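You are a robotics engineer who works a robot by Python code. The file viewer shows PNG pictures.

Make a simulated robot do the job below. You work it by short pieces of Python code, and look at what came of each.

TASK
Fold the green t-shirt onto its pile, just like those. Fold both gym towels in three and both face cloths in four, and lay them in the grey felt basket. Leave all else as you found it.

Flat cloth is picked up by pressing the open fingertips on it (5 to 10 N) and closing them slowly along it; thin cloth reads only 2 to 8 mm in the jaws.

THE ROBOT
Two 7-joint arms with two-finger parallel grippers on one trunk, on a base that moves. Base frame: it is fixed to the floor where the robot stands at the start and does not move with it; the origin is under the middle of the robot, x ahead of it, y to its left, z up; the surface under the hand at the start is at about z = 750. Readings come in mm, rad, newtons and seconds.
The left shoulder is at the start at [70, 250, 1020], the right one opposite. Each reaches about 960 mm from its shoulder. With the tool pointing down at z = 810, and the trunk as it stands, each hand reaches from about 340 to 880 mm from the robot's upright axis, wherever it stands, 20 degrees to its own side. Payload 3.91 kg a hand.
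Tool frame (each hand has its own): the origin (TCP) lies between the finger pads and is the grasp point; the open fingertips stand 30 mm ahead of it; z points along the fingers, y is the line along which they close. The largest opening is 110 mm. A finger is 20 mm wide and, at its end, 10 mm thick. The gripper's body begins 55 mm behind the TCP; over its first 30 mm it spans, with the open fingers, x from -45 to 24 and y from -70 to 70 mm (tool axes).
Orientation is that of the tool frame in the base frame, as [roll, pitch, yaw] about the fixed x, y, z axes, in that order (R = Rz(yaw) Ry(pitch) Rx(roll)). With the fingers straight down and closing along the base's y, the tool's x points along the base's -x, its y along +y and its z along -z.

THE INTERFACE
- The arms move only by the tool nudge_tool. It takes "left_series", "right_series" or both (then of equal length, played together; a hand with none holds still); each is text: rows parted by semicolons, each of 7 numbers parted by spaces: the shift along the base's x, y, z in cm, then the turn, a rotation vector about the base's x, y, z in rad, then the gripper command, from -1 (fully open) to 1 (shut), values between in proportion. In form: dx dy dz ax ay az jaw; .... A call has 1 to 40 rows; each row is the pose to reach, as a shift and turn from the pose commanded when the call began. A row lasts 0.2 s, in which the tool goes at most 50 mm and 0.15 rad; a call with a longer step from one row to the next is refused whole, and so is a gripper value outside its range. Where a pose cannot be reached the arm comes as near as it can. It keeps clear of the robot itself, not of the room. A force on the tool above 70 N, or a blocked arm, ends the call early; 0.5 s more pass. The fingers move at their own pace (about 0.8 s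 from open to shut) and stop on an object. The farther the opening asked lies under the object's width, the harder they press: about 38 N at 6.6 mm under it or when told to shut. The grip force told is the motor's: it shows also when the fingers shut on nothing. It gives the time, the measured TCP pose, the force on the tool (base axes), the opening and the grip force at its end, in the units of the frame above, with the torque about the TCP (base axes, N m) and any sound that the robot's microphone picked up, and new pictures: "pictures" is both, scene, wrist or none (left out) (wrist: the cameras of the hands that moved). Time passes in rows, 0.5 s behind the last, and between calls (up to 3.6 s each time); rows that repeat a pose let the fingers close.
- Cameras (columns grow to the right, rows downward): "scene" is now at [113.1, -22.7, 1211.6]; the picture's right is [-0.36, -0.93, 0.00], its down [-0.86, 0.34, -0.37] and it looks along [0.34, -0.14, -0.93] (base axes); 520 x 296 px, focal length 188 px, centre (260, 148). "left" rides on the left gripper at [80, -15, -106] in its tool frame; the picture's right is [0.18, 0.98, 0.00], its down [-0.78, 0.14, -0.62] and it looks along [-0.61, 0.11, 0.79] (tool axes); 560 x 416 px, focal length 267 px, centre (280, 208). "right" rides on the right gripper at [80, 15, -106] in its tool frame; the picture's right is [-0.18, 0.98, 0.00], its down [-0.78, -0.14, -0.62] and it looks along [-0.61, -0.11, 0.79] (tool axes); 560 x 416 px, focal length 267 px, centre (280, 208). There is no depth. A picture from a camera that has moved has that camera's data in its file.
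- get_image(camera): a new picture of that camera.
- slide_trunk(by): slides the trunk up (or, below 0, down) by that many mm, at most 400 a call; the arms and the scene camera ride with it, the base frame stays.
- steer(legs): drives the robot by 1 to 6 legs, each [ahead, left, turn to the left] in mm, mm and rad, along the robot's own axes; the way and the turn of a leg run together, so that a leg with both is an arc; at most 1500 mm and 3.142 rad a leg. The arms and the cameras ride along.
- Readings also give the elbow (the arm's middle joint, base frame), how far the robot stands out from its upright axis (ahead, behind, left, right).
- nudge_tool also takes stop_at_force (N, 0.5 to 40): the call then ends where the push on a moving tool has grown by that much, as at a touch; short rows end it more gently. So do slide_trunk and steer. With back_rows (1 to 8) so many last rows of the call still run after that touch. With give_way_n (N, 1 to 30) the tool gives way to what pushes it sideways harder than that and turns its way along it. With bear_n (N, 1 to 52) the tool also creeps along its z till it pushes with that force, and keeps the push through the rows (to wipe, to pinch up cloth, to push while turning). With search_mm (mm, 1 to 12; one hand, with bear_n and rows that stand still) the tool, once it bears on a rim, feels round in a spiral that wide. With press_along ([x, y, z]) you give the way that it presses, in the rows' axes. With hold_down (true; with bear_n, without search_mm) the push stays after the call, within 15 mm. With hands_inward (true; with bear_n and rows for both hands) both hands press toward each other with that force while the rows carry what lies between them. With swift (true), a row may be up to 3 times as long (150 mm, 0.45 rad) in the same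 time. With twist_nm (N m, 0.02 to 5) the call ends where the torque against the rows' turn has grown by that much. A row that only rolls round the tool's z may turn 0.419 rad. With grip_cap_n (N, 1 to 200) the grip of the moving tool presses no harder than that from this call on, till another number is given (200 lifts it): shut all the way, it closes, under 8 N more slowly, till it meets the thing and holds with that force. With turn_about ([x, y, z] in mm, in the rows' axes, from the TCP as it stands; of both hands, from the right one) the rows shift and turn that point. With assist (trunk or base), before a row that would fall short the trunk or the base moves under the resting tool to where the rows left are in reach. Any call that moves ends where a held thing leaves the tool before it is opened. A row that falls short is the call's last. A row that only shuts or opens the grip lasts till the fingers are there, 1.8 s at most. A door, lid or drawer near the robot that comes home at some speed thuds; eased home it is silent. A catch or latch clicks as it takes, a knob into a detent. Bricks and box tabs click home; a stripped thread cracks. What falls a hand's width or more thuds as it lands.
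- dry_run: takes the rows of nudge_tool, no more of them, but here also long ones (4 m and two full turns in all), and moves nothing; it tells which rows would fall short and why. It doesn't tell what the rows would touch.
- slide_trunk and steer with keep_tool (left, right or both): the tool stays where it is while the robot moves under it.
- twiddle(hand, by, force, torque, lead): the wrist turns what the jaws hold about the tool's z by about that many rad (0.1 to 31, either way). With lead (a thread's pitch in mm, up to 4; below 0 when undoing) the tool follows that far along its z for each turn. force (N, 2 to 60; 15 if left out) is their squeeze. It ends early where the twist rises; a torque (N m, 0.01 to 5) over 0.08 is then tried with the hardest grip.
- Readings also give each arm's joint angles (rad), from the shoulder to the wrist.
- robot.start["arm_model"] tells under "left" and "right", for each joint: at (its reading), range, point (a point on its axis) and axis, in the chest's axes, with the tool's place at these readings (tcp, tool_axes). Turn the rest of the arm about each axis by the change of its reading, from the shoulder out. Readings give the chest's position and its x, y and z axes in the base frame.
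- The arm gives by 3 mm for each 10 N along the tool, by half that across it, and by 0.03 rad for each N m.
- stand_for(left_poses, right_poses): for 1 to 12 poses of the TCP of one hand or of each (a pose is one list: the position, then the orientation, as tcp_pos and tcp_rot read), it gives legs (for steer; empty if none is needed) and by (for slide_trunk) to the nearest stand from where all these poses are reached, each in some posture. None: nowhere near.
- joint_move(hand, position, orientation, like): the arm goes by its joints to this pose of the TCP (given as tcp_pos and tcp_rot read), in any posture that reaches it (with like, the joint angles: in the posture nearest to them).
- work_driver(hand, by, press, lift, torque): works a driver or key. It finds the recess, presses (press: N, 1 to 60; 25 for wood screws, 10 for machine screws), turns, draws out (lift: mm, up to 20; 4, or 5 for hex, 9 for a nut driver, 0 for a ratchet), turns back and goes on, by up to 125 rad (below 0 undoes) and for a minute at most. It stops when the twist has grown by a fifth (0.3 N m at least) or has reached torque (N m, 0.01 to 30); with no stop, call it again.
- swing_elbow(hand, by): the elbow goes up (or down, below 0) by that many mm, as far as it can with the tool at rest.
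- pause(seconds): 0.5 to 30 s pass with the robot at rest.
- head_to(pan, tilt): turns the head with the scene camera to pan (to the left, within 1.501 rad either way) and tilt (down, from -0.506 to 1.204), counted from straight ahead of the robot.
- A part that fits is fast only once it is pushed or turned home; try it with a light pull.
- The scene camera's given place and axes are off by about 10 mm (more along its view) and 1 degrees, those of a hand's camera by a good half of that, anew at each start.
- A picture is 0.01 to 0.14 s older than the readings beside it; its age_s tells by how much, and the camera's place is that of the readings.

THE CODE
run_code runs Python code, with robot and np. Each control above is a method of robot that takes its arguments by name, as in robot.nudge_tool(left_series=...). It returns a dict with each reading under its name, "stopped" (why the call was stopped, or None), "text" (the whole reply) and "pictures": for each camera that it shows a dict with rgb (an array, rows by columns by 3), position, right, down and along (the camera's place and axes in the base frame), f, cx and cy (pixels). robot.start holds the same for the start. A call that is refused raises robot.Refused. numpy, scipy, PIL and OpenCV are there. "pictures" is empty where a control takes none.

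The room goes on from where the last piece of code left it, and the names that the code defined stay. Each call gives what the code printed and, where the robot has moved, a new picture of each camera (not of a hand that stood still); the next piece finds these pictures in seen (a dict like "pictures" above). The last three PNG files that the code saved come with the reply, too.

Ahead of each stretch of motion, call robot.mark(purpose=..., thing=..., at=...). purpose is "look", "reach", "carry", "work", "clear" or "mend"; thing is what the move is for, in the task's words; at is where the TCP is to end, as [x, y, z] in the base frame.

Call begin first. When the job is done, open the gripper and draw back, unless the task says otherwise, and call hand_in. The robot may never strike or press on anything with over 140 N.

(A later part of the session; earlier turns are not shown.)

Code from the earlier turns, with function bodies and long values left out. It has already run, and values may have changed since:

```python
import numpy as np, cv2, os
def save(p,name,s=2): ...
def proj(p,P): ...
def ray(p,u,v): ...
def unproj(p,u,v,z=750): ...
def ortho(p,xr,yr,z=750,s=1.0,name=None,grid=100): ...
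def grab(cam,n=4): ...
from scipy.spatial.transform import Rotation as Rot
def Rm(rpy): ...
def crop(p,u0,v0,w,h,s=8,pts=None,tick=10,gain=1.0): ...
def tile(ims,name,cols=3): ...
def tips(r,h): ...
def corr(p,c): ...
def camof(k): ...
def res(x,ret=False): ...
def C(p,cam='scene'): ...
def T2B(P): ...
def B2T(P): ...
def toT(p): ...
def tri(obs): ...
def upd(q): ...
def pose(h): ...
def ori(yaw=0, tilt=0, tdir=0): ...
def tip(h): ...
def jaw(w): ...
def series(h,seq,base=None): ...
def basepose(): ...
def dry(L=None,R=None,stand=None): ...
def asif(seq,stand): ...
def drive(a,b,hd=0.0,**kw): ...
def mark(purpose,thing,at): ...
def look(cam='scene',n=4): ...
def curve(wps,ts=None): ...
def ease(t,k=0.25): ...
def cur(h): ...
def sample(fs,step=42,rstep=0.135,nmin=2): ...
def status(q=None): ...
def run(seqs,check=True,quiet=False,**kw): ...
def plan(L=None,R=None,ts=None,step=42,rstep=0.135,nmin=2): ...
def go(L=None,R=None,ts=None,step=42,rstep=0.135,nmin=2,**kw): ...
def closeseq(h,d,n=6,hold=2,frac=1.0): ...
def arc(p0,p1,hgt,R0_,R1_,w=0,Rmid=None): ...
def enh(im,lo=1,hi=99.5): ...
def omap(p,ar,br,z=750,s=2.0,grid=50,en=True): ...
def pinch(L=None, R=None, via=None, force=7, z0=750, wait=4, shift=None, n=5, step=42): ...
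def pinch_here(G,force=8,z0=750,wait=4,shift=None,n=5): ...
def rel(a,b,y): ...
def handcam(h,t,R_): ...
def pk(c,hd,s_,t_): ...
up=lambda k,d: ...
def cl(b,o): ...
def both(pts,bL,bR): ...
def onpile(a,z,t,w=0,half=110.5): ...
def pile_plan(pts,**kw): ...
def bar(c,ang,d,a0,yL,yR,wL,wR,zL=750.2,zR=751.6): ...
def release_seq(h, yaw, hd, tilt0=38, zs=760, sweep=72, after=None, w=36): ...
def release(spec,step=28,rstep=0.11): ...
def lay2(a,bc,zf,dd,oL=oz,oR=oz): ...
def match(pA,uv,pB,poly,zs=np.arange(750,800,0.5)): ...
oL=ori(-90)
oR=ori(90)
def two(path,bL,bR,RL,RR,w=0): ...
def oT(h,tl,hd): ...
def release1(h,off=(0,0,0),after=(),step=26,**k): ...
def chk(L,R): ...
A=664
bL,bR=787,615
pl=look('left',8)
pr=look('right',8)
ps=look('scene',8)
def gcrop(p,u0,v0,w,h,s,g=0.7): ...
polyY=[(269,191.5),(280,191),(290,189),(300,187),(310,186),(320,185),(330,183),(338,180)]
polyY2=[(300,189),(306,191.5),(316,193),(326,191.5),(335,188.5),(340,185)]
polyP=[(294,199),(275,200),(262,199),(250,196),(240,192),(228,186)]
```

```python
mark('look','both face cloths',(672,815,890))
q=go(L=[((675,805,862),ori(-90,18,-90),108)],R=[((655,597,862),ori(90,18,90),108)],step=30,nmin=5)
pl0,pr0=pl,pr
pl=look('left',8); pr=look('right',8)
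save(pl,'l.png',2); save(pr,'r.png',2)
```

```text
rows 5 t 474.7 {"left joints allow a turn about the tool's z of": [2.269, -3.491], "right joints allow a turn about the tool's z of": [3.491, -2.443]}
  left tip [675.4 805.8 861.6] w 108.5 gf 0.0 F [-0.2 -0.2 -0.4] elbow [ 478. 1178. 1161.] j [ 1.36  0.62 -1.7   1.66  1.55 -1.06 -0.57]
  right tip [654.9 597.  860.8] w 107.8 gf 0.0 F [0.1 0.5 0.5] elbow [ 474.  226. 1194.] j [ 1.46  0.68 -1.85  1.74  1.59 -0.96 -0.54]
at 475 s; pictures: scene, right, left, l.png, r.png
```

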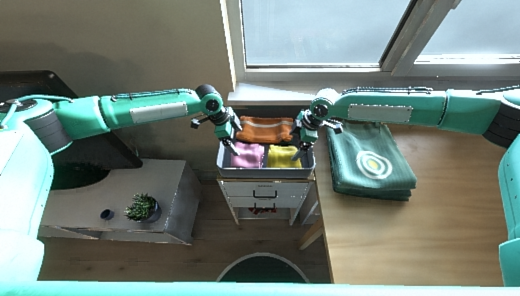

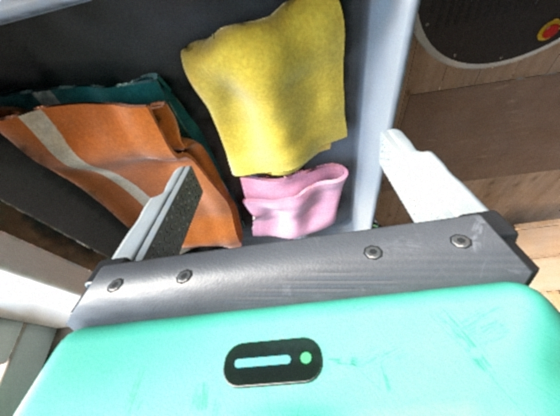

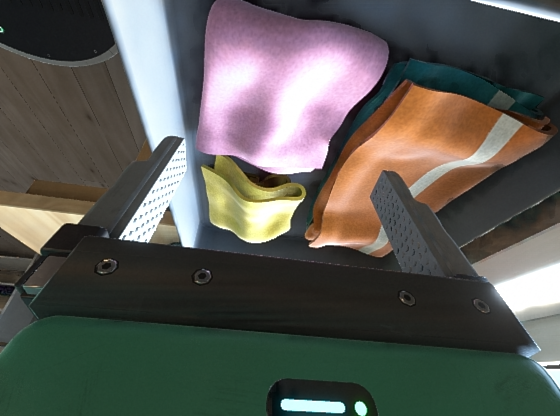

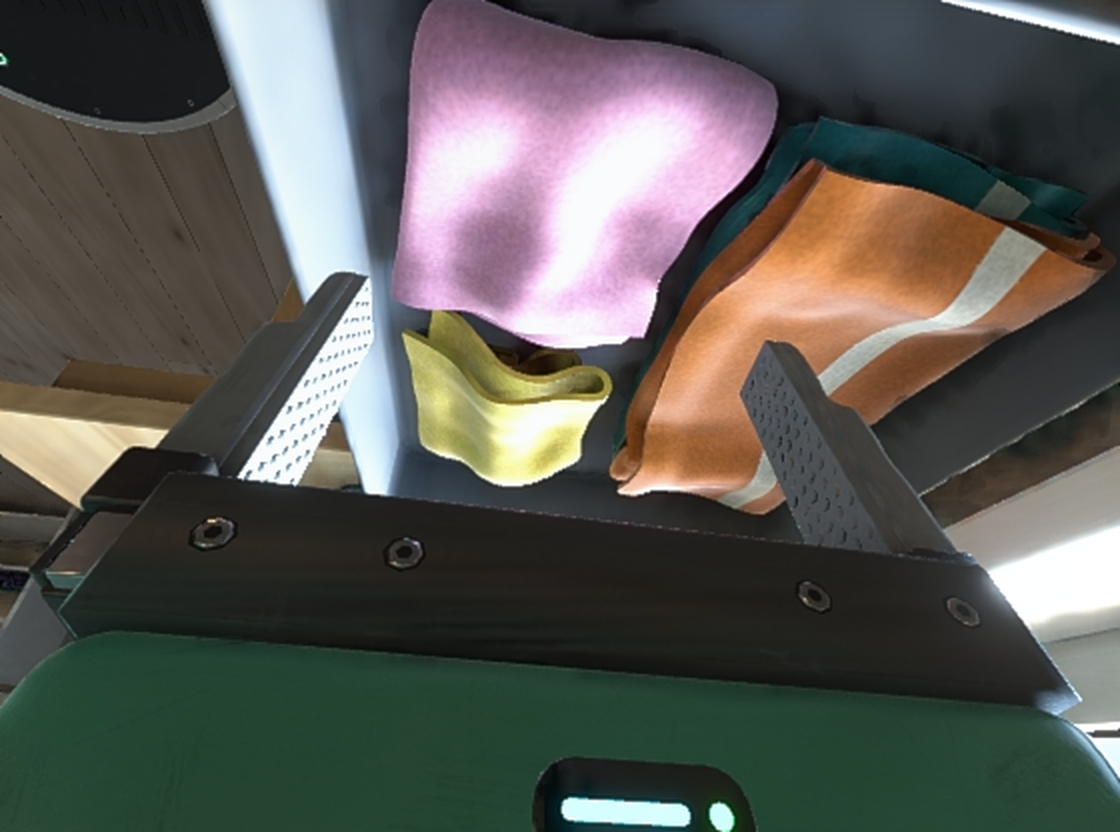

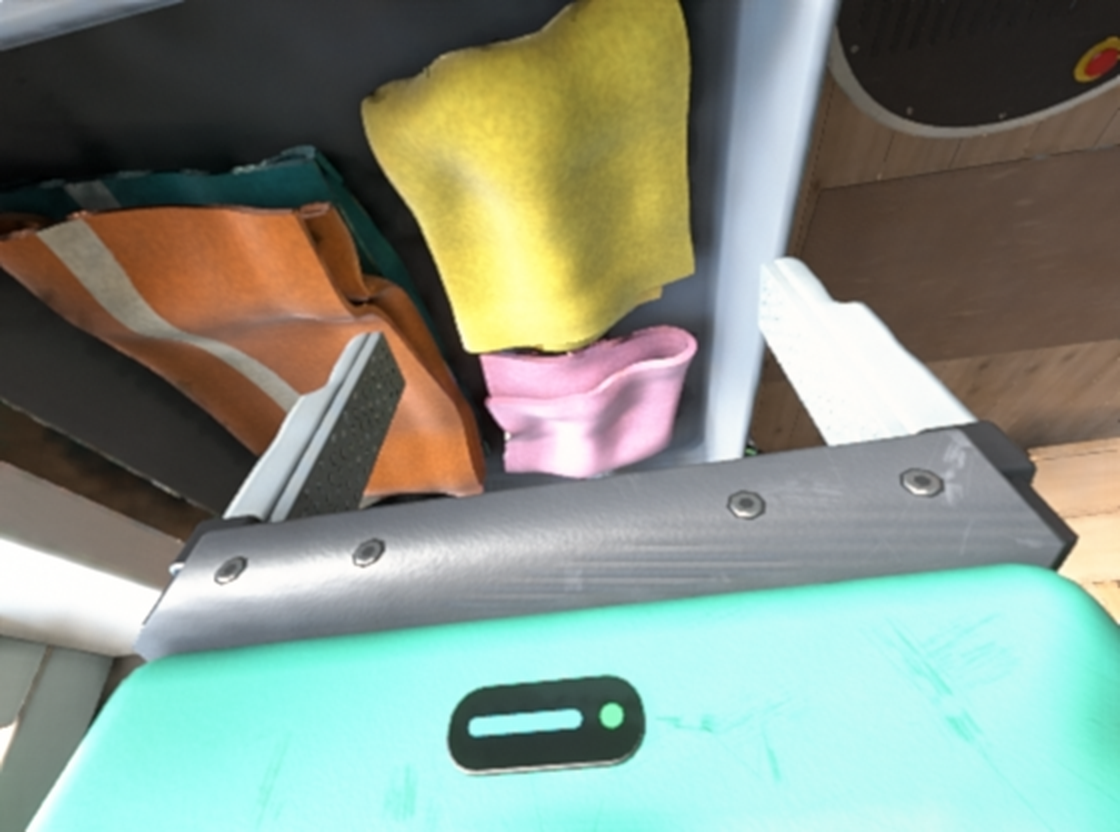

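```python
def flip(im): return im.rotate(180)
tile([gcrop(pl,190,145,125,105,7,0.65),gcrop(pr,235,145,125,105,7,1.2)],'a.png',2)
print(pl['position'],pr['position'])
def sil(p,pts,b):
    out=[]
    for uv in pts:
        d=ray(p,*uv); o=np.array(p['position']); out.append(np.round(o+d*(b-o[1])/d[1]).tolist())
    return out
print('Ysil',sil(pl,[(212,222),(230,232),(252,243),(275,238),(290,228)],570))
print('Psil',sil(pr,[(253,235),(275,237),(290,239),(310,233),(332,223)],825))
print('Pspine',sil(pr,[(290,239)],790))
```

```text
[659.223 916.559 963.265] [643.242 482.82  968.852]
Ysil [[607.0, 570.0, 771.0], [635.0, 570.0, 783.0], [669.0, 570.0, 796.0], [701.0, 570.0, 784.0], [723.0, 570.0, 764.0]]
Psil [[737.0, 825.0, 777.0], [704.0, 825.0, 786.0], [682.0, 825.0, 792.0], [653.0, 825.0, 787.0], [619.0, 825.0, 776.0]]
Pspine [[678.0, 790.0, 810.0]]
at 475 s; pictures: a.png
```

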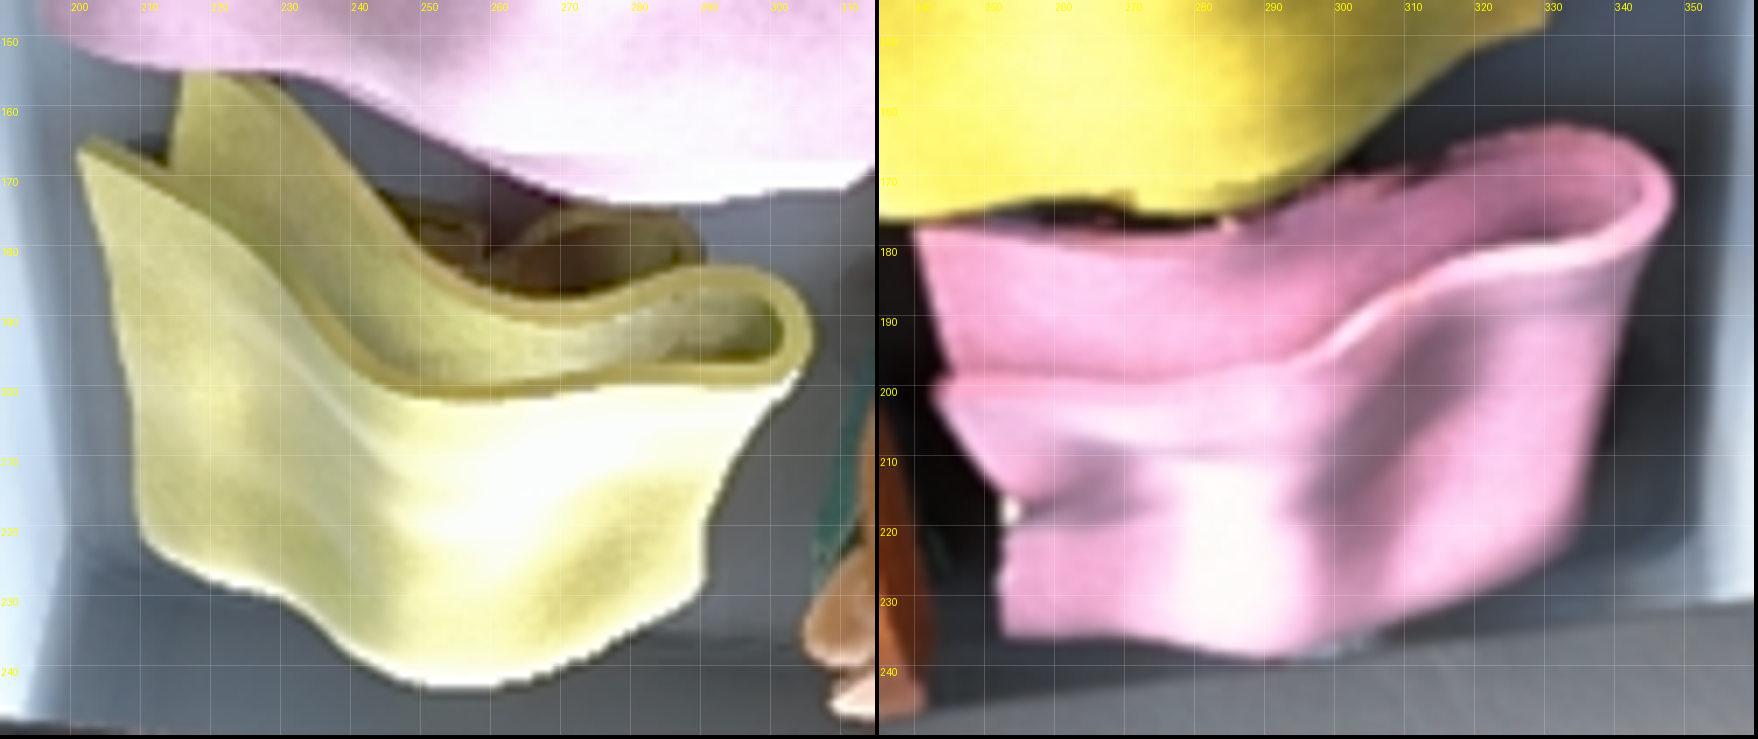

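```python
P,Rm=pose('left')
def tool_pt(p,uv,x=10):
    o=Rm.T@(np.array(p['position'])-P); d=Rm.T@ray(p,*uv); return np.round(o+d*(x-o[0])/d[0],1)
for uv in [(184,137),(165,136.5),(150,161),(135,162.5),(80,222),(62,225),(40,250),(22,317),(15,290),(38,238)]: print(uv,tool_pt(pl,uv),tool_pt(pl,uv,22))
tile([omap(pl0,(570,780),(740,920),z=775,s=4,grid=20),omap(pr0,(570,780),(490,670),z=775,s=4,grid=20)],'m.png',2)
tile([omap(pl0,(600,900),(820,920),z=820,s=3,grid=20),omap(pr0,(600,900),(480,580),z=820,s=3,grid=20),omap(ps,(560,900),(480,920),z=820,s=2.5,grid=20)],'a.png',3)
```

```text
(184, 137) [ 10.  -54.4  27.6] [ 22.  -47.1   3.2]
(165, 136.5) [ 10.  -62.8  24.8] [ 22.  -53.9   0.9]
(150, 161) [ 10.  -60.9   0.1] [ 22.  -52.4 -19.1]
(135, 162.5) [ 10.  -65.8  -2.8] [ 22.  -56.4 -21.4]
(80, 222) [ 10.  -66.4 -40.3] [ 22.  -56.9 -51.8]
(62, 225) [ 10.  -70.3 -42.4] [ 22.  -60.  -53.5]
(40, 250) [ 10.  -69.8 -52.3] [ 22.  -59.6 -61.6]
(22, 317) [ 10.  -61.5 -70.5] [ 22.  -52.9 -76.3]
(15, 290) [ 10.  -67.3 -64.4] [ 22.  -57.6 -71.4]
(38, 238) [ 10.  -72.9 -48.3] [ 22.  -62.1 -58.3]
at 475 s; pictures: m.png
```

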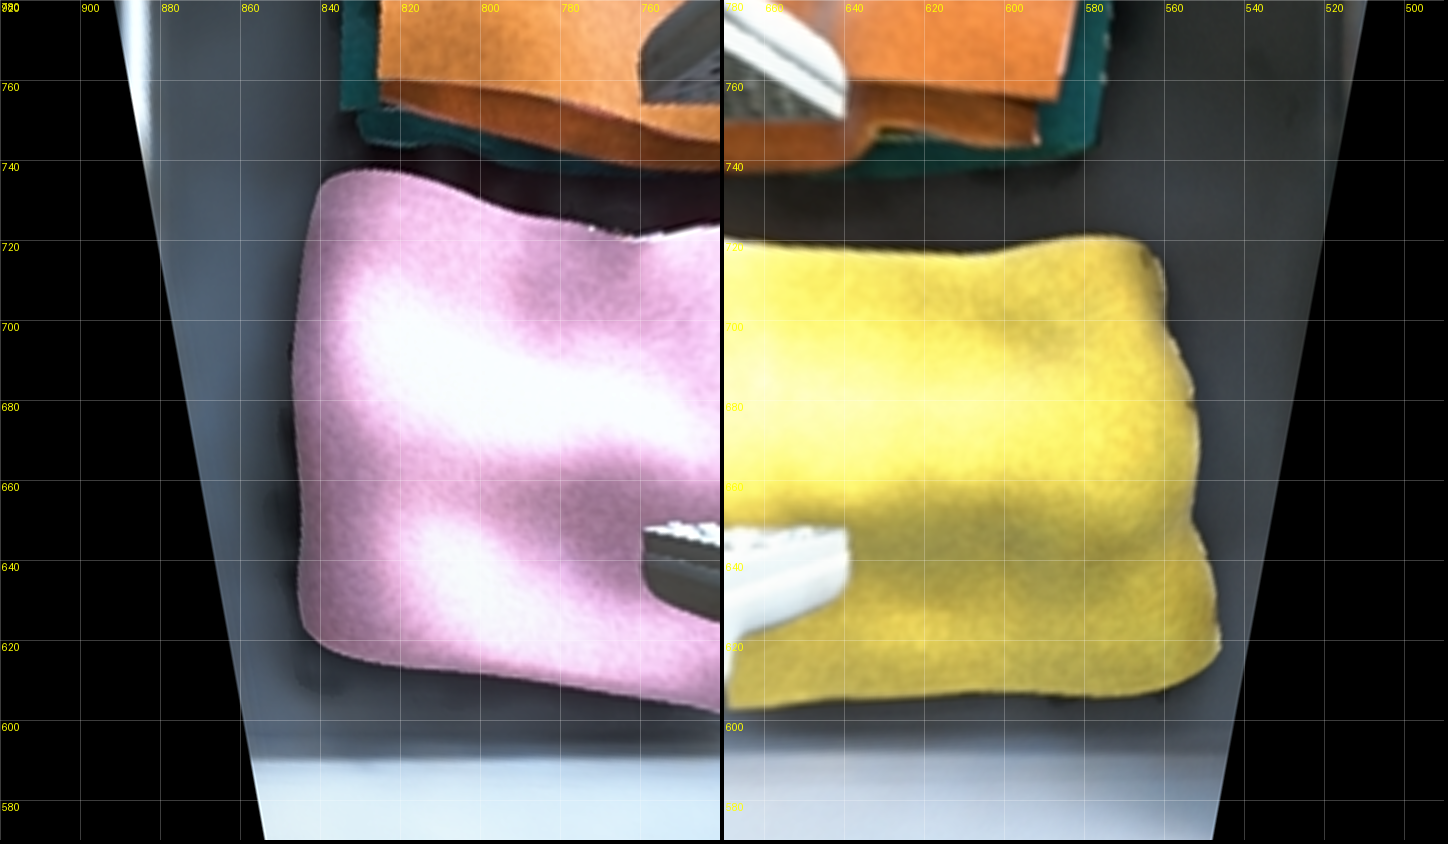

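```python
print([np.round(unproj(pl0,*uv,820)) for uv in [(556,42),(470,22),(385,3)]])
print([np.round(unproj(pr0,*uv,820)) for uv in [(2,40),(90,20),(170,3)]])
oY=ori(0,9,90); oK=ori(0,9,-90)
Lw=[((668,832,850),oK,34)]
print(dry(Lw*5,[((664,565,830),oY,34),((664,565,758),oY,34),((664,640,830),ori(0,15,90),0),((664,670,880),ori(0,25,90),0),((664,580,762),oY,0)])['text'])
Lw=[((672,815,880),ori(-90,0,-90),108)]
print(dry(Lw*5,[((664,565,830),oY,34),((664,565,758),oY,34),((664,640,830),ori(0,15,90),0),((664,670,880),ori(0,25,90),0),((664,580,762),oY,0)])['text'])
```

```text
[array([838., 882., 820.]), array([782., 882., 820.]), array([731., 882., 820.])]
[array([852., 516., 820.]), array([792., 516., 820.]), array([742., 518., 820.])]
Traceback (most recent call last):
  File "code127", line 6, in <module>
    print(dry(Lw*5,[((664,565,830),oY,34),((664,565,758),oY,34),((664,640,830),ori(0,15,90),0),((664,670,880),ori(0,25,90),0),((664,580,762),oY,0)])['text'])
          ~~~^^^^^^^^^^^^^^^^^^^^^^^^^^^^^^^^^^^^^^^^^^^^^^^^^^^^^^^^^^^^^^^^^^^^^^^^^^^^^^^^^^^^^^^^^^^^^^^^^^^^^^^^^^^^^^^^^^^^^^^^^^^^^^^^^^^^^^^
  File "code8", line 34, in dry
    if s is not None: kw[h+'_series']=series(h,asif(s,stand) if stand else s)
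                                      ~~~~~~^^^^^^^^^^^^^^^^^^^^^^^^^^^^^^^^^
  File "code8", line 20, in series
    P0,Ra=base or pose(h); o=[]
                  ~~~~^^^
  File "code8", line 9, in pose
    q=ST['r']; return B2T(q[h+'_tcp_pos']), RT.T@Rm(q[h+'_tcp_rot'])
                                                 ~~^^^^^^^^^^^^^^^^^
TypeError: 'numpy.ndarray' object is not callable
at 475 s; pictures: none, as the robot has not moved
```

```python
def Rm(rpy): return Rot.from_euler('xyz',rpy).as_matrix()
status(); print(np.round(pose('left')[1]-ori(-90,18,-90),3))
Lw=[((668,832,850),oK,34)]
Rt=[((664,565,830),oY,34),((664,565,758),oY,34),((664,640,830),ori(0,15,90),0),((664,670,880),ori(0,25,90),0),((664,580,762),oY,0)]
print(dry(Lw*5,Rt)['text'])
Lw=[((672,850,880),ori(-90,0,-90),108)]
print(dry(Lw*5,Rt)['text'])
```

```text
left tip [675.4 805.8 861.6] w 108.5 gf 0.0 F [-0.2 -0.2 -0.4] elbow [ 478. 1178. 1161.] j [ 1.36  0.62 -1.7   1.66  1.55 -1.06 -0.57]
  right tip [654.9 597.  860.8] w 107.8 gf 0.0 F [0.1 0.5 0.5] elbow [ 474.  226. 1194.] j [ 1.46  0.68 -1.85  1.74  1.59 -0.96 -0.54]
[[-0.    -0.     0.002]
 [-0.001  0.001 -0.004]
 [-0.004  0.002  0.001]]
every row is in reach
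every row is in reach
at 475 s; pictures: scene
```

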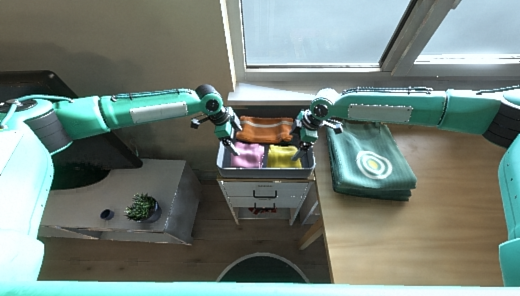

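```python
mark('mend','yellow face cloth',(664,561,791))
q=go(R=[((662,572,850),ori(25,11,90),50),((664,562,812),oY,34),((664,563,774),oY,34)],step=26,quiet=True)
print(q['stopped']); status()
if not q['stopped']:
    q=pinch_here({'right':(664,565,oY,34)},force=5,z0=758,wait=3,n=4,shift={'right':0.9*oY[:,1]})
pl=look('left',3); pr=look('right',3)
save(pl,'l.png',2); save(pr,'r.png',2)
```

```text
None
  left tip [675.1 805.3 861.7] w 108.5 gf 0.1 F [-0.4 -0.5  0. ] elbow [ 478. 1178. 1161.] j [ 1.36  0.62 -1.7   1.66  1.55 -1.06 -0.57]
  right tip [663.7 563.1 774.8] w 34.7 gf 0.1 F [-0.3  0.4  1.2] elbow [ 482.  248. 1159.] j [ 1.37  0.61 -1.92  1.6   1.47 -0.99  1.02]
rows 11 t 480.9 {'left_mean force': [-0.18, -0.58, -0.08], 'right_mean force': [0.47, -2.2, 4.24], "right joints allow a turn about the tool's z of": [1.92, -4.014]}
  left tip [675.1 805.1 861.7] w 108.5 gf 0.2 F [-0.4 -0.4 -0.2] elbow [ 478. 1178. 1161.] j [ 1.36  0.62 -1.7   1.65  1.55 -1.06 -0.57]
  right tip [664.5 576.7 770.6] w 8.8 gf 19.1 F [ 0.1 -2.2  3.7] elbow [ 488.  257. 1154.] j [ 1.36  0.58 -1.91  1.58  1.45 -0.98  1.05]
at 481 s; pictures: scene, right, l.png, r.png
```

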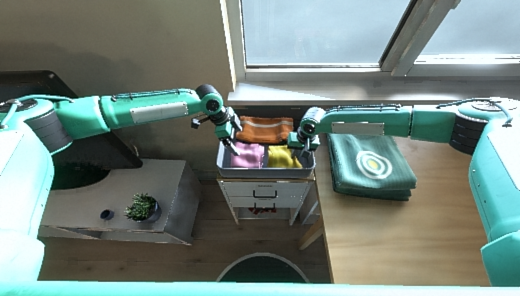

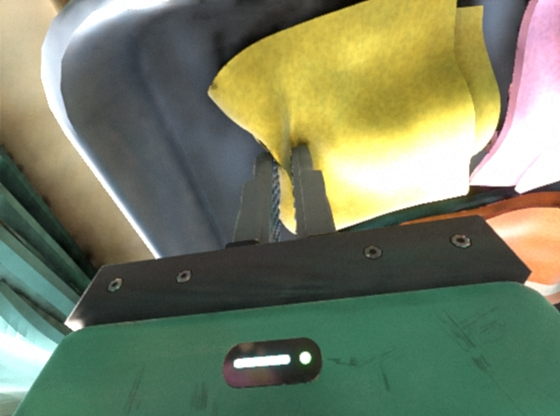

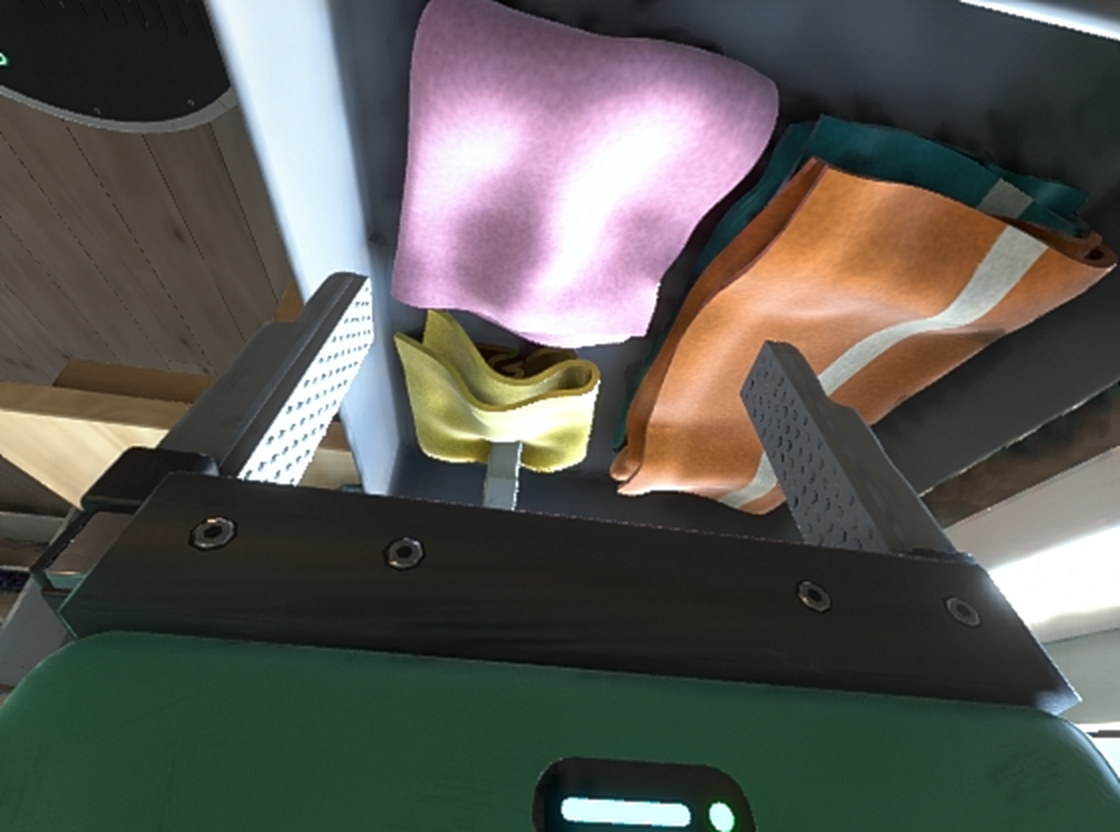

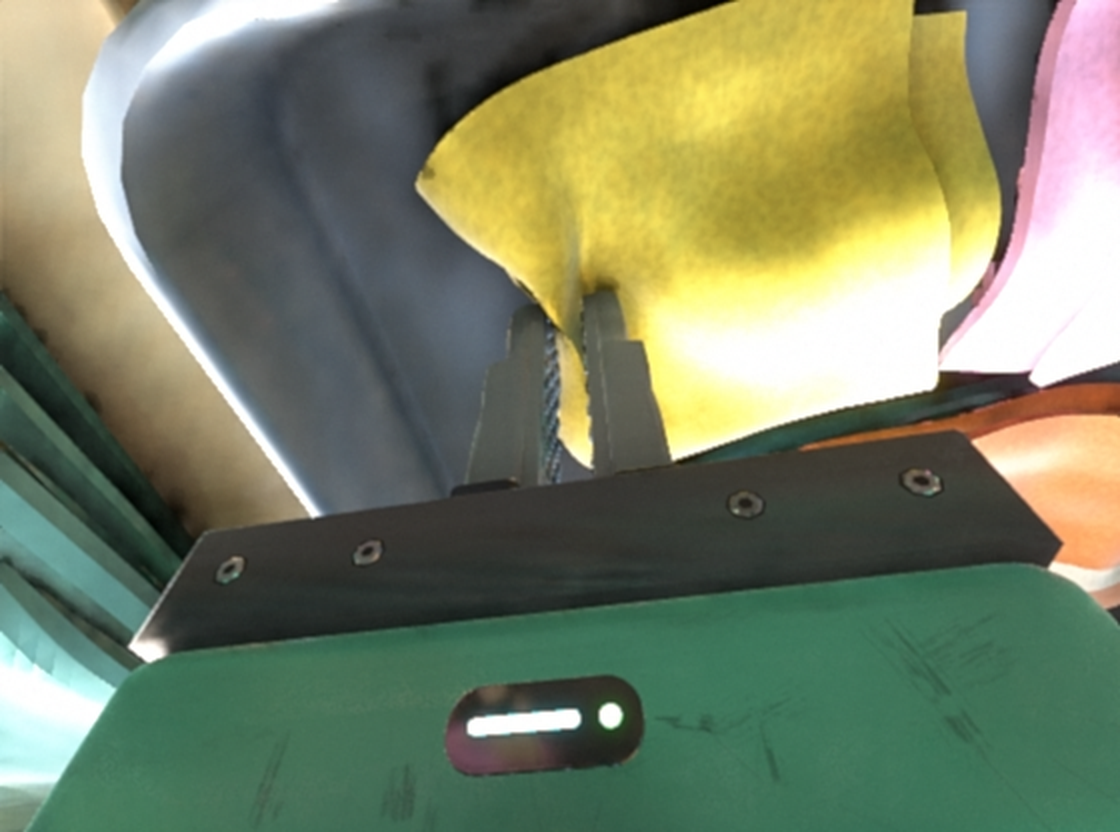

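```python
mark('mend','yellow face cloth',(664,642,915))
q=go(R=[((664,596,820),ori(0,12,90),0),((664,650,888),ori(0,18,90),0)],step=26)
pl=look('left',3); pr=look('right',3); ps=look('scene',3)
save(pl,'l.png',2); save(pr,'r.png',2)
tile([gcrop(ps,222,112,110,64,12,0.8)],'b.png',1)
```

```text
rows 8 t 482.9 {"right joints allow a turn about the tool's z of": [1.92, -4.014]}
  left tip [675.2 805.4 861.7] w 108.5 gf 0.1 F [-0.4 -0.4  0.1] elbow [ 478. 1178. 1161.] j [ 1.36  0.62 -1.7   1.66  1.55 -1.06 -0.57]
  right tip [663.8 651.1 886.8] w 8.5 gf 17.8 F [-0.5  0.2  0. ] elbow [ 497.  263. 1191.] j [ 1.46  0.56 -1.77  1.69  1.59 -1.04  1.1 ]
at 484 s; pictures: scene, right, l.png, r.png, b.png
```

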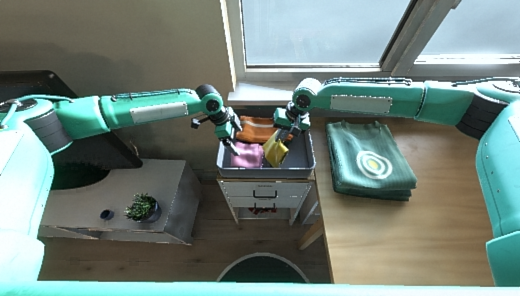

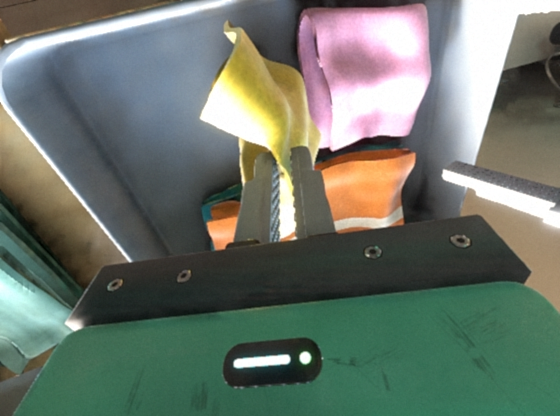

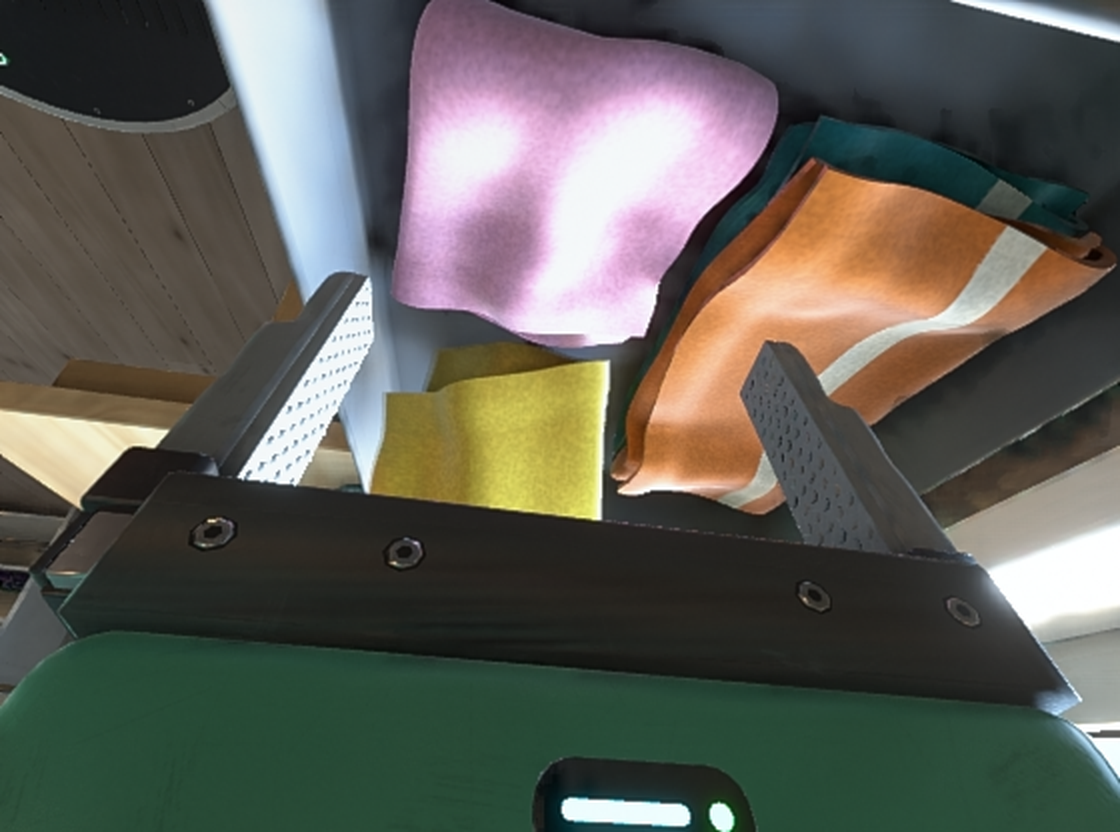

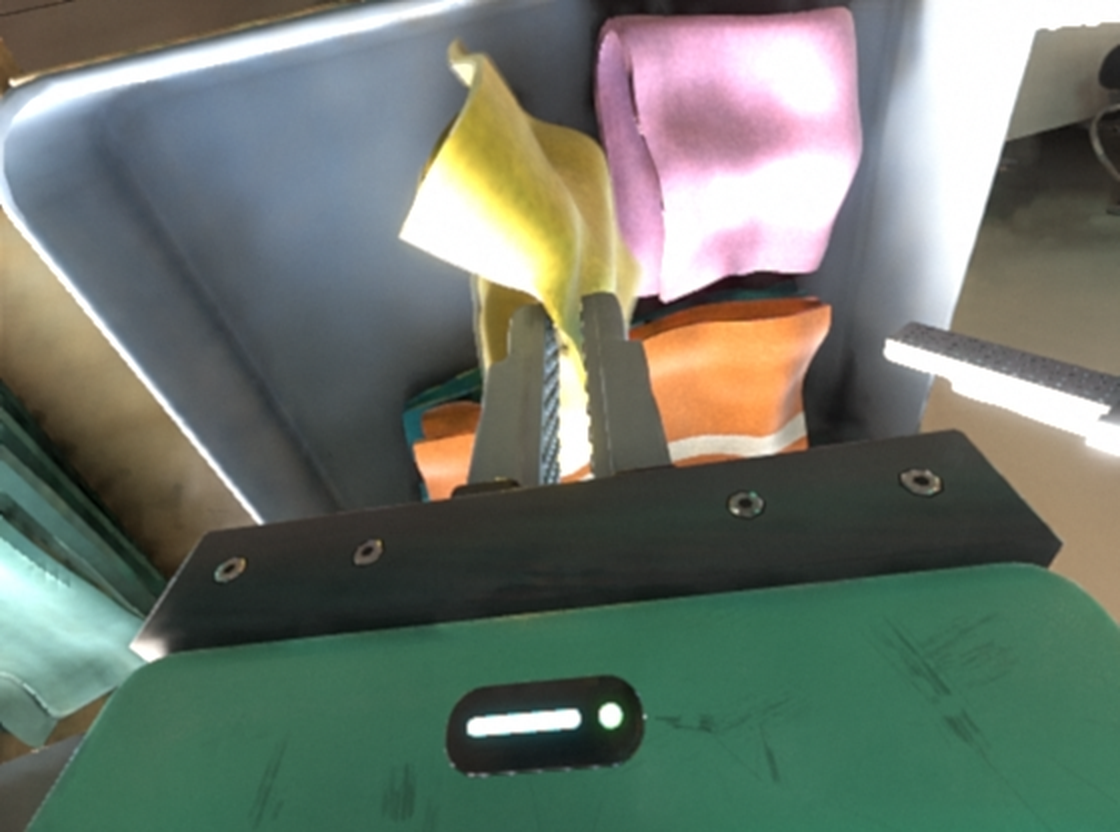

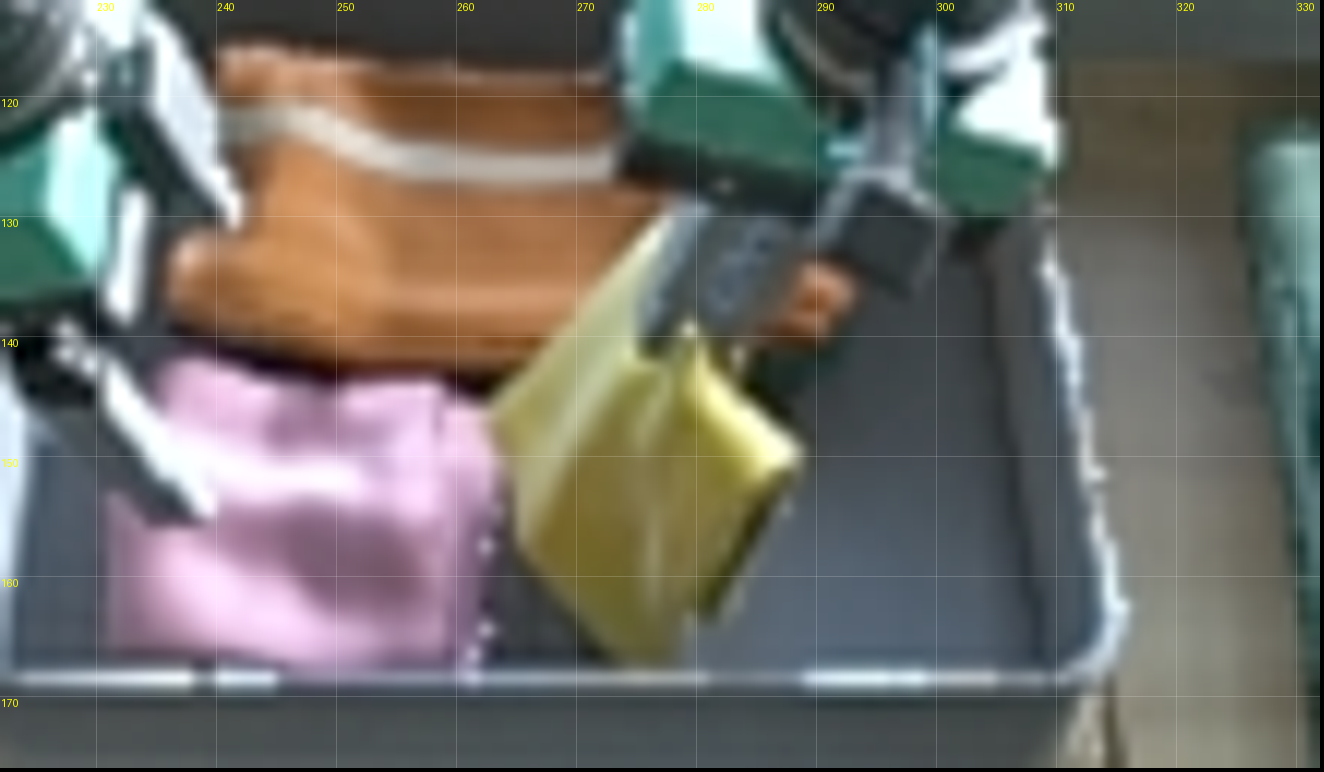

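```python
pr=look('right',6)
tile([gcrop(pr,190,10,150,190,6,0.9)],'a.png',1)
print(pr['position'])
print('lower near',tri([(pr,(228,21)),(ps,(281.5,163.7))]))
print('top near',tri([(pr,(240,27)),(pl,(193,197))]))
print('top far',tri([(pr,(320,132)),(pl,(304.5,180)),(ps,(262.5,147))]))
print('spine near',tri([(pr,(200,118)),(ps,(289,149.5))]))
```

```text
[ 589.399  618.916 1021.846]
lower near (array([591.027, 642.771, 843.077]), [[-5.5, -1.5], [-0.7, -0.3]])
top near (array([596.202, 660.711, 793.201]), [[-0.1, -3.2], [1.7, 0.4]])
top far (array([703.435, 713.54 , 788.044]), [[-0.7, 7.9], [-5.4, -1.5], [-0.6, 0.4]])
spine near (array([626.915, 614.101, 881.139]), [[-0.3, -0.0], [-0.0, -0.0]])
at 486 s; pictures: a.png
```

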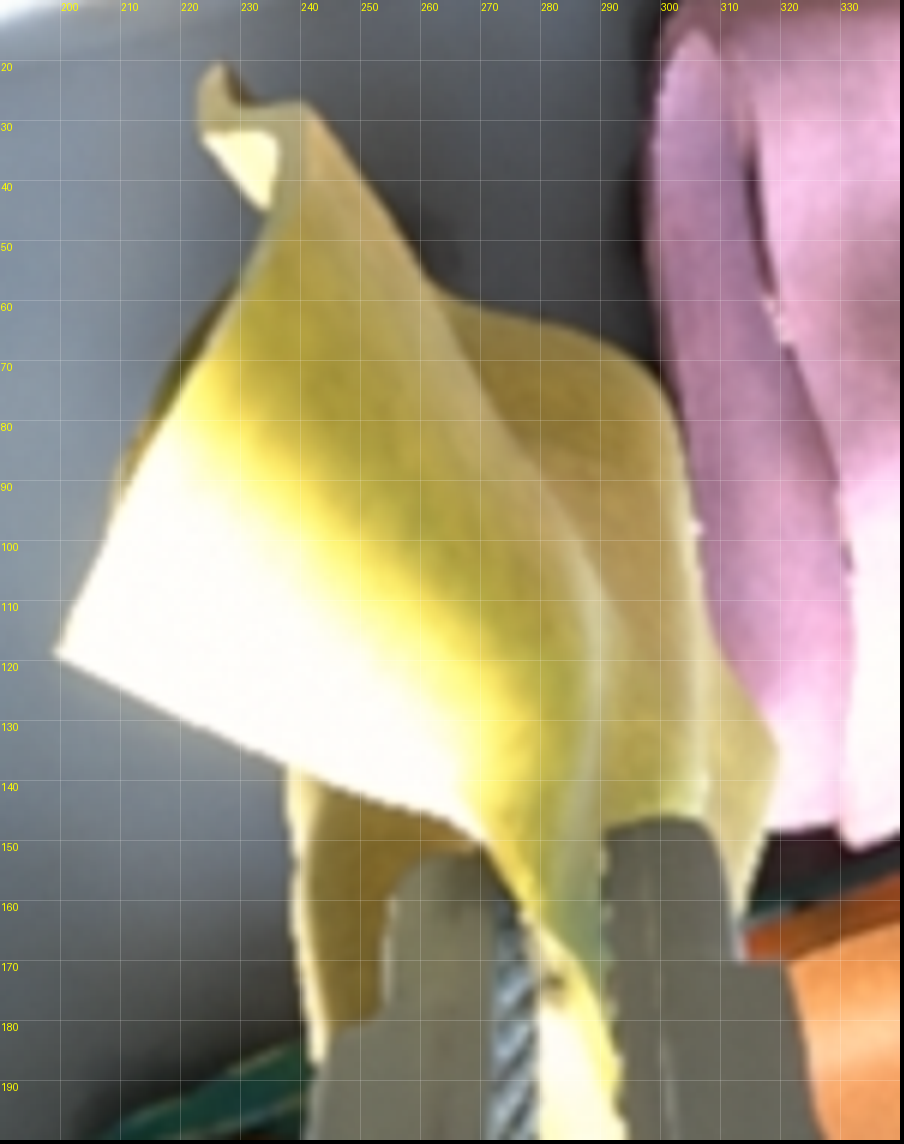

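```python
for uv in [(226,21),(223,32),(215,72),(209,90),(238,138),(240,165),(242,187),(265,60),(298,72)]:
    print(uv,[np.round(unproj(pr,*uv,z)).tolist() for z in (785,830,870)])
print(tri([(pr,(226,21)),(pl,(219,175))]))
print(tri([(pr,(223,32)),(ps,(281.5,163.7))]))
```

```text
(226, 21) [[593.0, 653.0, 785.0], [592.0, 646.0, 830.0], [592.0, 641.0, 870.0]]
(223, 32) [[599.0, 649.0, 785.0], [597.0, 643.0, 830.0], [595.0, 638.0, 870.0]]
(215, 72) [[623.0, 634.0, 785.0], [616.0, 631.0, 830.0], [611.0, 629.0, 870.0]]
(209, 90) [[634.0, 625.0, 785.0], [625.0, 624.0, 830.0], [618.0, 623.0, 870.0]]
(238, 138) [[679.0, 637.0, 785.0], [662.0, 633.0, 830.0], [647.0, 630.0, 870.0]]
(240, 165) [[705.0, 631.0, 785.0], [683.0, 629.0, 830.0], [663.0, 627.0, 870.0]]
(242, 187) [[729.0, 626.0, 785.0], [702.0, 625.0, 830.0], [679.0, 624.0, 870.0]]
(265, 60) [[623.0, 676.0, 785.0], [617.0, 665.0, 830.0], [611.0, 655.0, 870.0]]
(298, 72) [[639.0, 702.0, 785.0], [629.0, 686.0, 830.0], [621.0, 672.0, 870.0]]
(array([604.359, 655.796, 750.837]), [[1.9, 15.9], [-9.1, -2.2]])
(array([596.156, 640.736, 833.551]), [[-3.2, -0.8], [-0.4, -0.2]])
at 486 s; pictures: none, as the robot has not moved
```

```python
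mark('mend','pink face cloth',(675,838,791))
q=go(L=[((675,828,850),ori(-25,11,-90),50),((675,837,812),oK,34),((675,836,774),oK,34)],step=26,quiet=True)
print(q['stopped']); status()
if not q['stopped']:
    q=pinch_here({'left':(675,834,oK,34)},force=5,z0=758,wait=3,n=4,shift={'left':-0.9*oK[:,1]})
pl=look('left',3)
save(pl,'l.png',2)
```

```text
None
  left tip [675.6 836.2 773.8] w 34.3 gf 0.0 F [-0.2  0.2  0.7] elbow [ 481. 1159. 1129.] j [ 1.28  0.57 -1.78  1.54  1.41 -1.07  1.  ]
  right tip [663.8 651.1 886.6] w 8.5 gf 18.5 F [-0.5  0.2 -0.1] elbow [ 497.  263. 1191.] j [ 1.46  0.56 -1.77  1.69  1.59 -1.04  1.09]
rows 11 t 491.9 {'left_mean force': [-1.48, 2.31, 4.08], 'right_mean force': [-0.37, 0.07, -0.02], "left joints allow a turn about the tool's z of": [4.014, -1.92]}
  left tip [675.4 821.  765.9] w 7.8 gf 37.9 F [-0.8  2.9  3.7] elbow [ 487. 1145. 1123.] j [ 1.26  0.53 -1.78  1.52  1.38 -1.07  1.03]
  right tip [663.7 651.3 886.5] w 8.5 gf 18.1 F [-0.5  0.2  0. ] elbow [ 497.  263. 1191.] j [ 1.46  0.56 -1.77  1.69  1.59 -1.04  1.09]
at 492 s; pictures: scene, left, l.png
```

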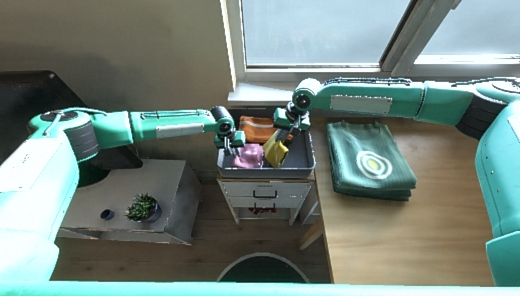

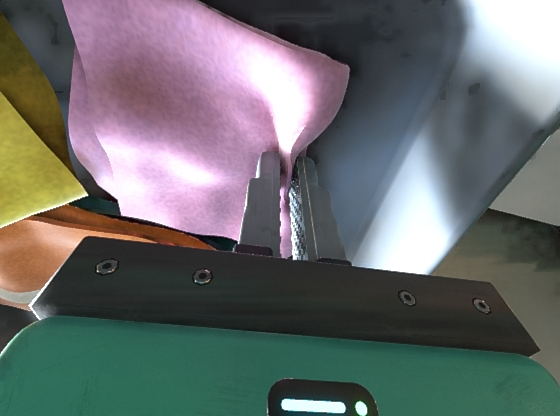

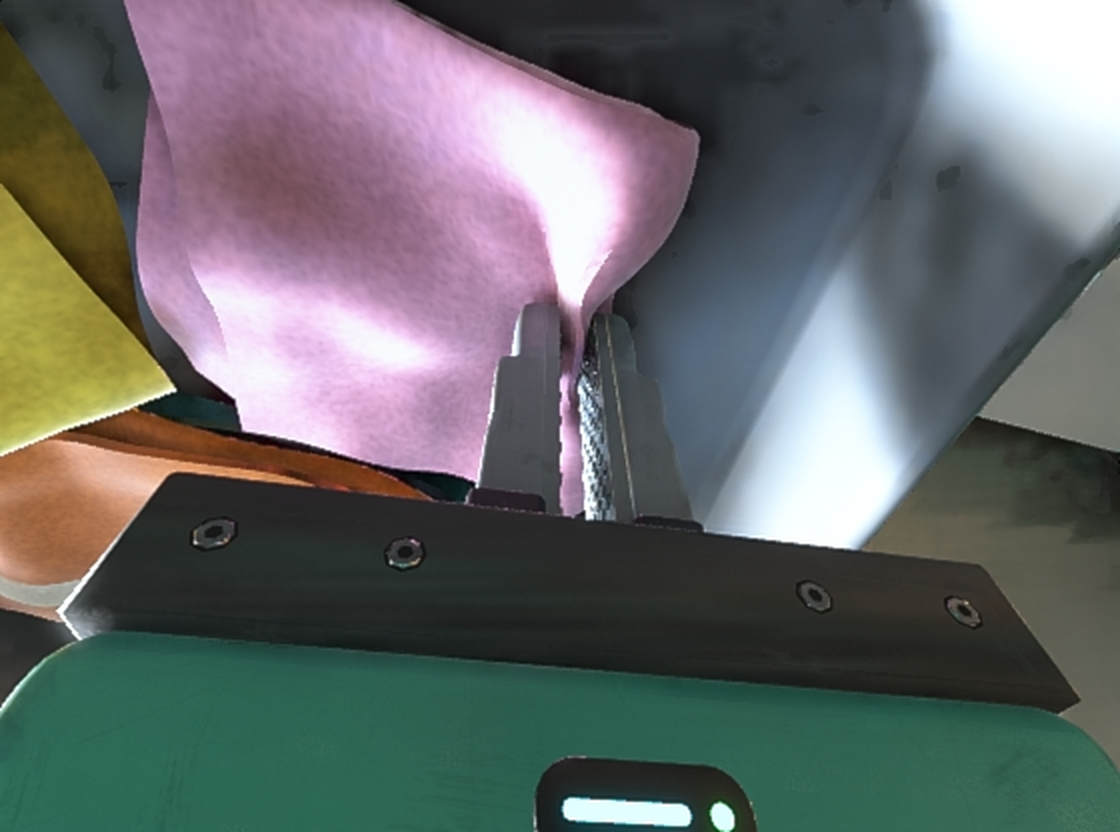

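```python
mark('mend','pink face cloth',(668,895,985))
Y=lambda t:ori(0,t,90); K=lambda t:ori(0,t,-90)
q=go(L=[((674,812,835),K(11),0),((670,830,912),K(14),0),((668,890,958),K(16),0)],
     R=[((665,651,888),Y(18),0),((667,672,892),Y(20),0),((668,738,888),Y(24),0)],ts=[0,0.3,0.65,1],step=28)
pl=look('left',3); pr=look('right',3); ps=look('scene',3)
save(pl,'l.png',2); save(pr,'r.png',2)
tile([gcrop(ps,202,102,120,74,11,0.8)],'b.png',1)
```

```text
rows 12 t 495.5 {"left joints allow a turn about the tool's z of": [3.84, -2.094], "right joints allow a turn about the tool's z of": [1.92, -4.014]}
  left tip [667.4 888.2 956.1] w 7.5 gf 37.7 F [-0.3 -0.1 -0.2] elbow [ 435. 1239. 1203.] j [ 1.47  0.82 -1.6   1.78  1.64 -1.26  0.93]
  right tip [667.8 738.  887.6] w 8.2 gf 17.5 F [-0.2  0.2 -0.2] elbow [ 520.  316. 1176.] j [ 1.42  0.42 -1.74  1.61  1.59 -0.96  1.15]
at 496 s; pictures: scene, right, left, l.png, r.png, b.png
```

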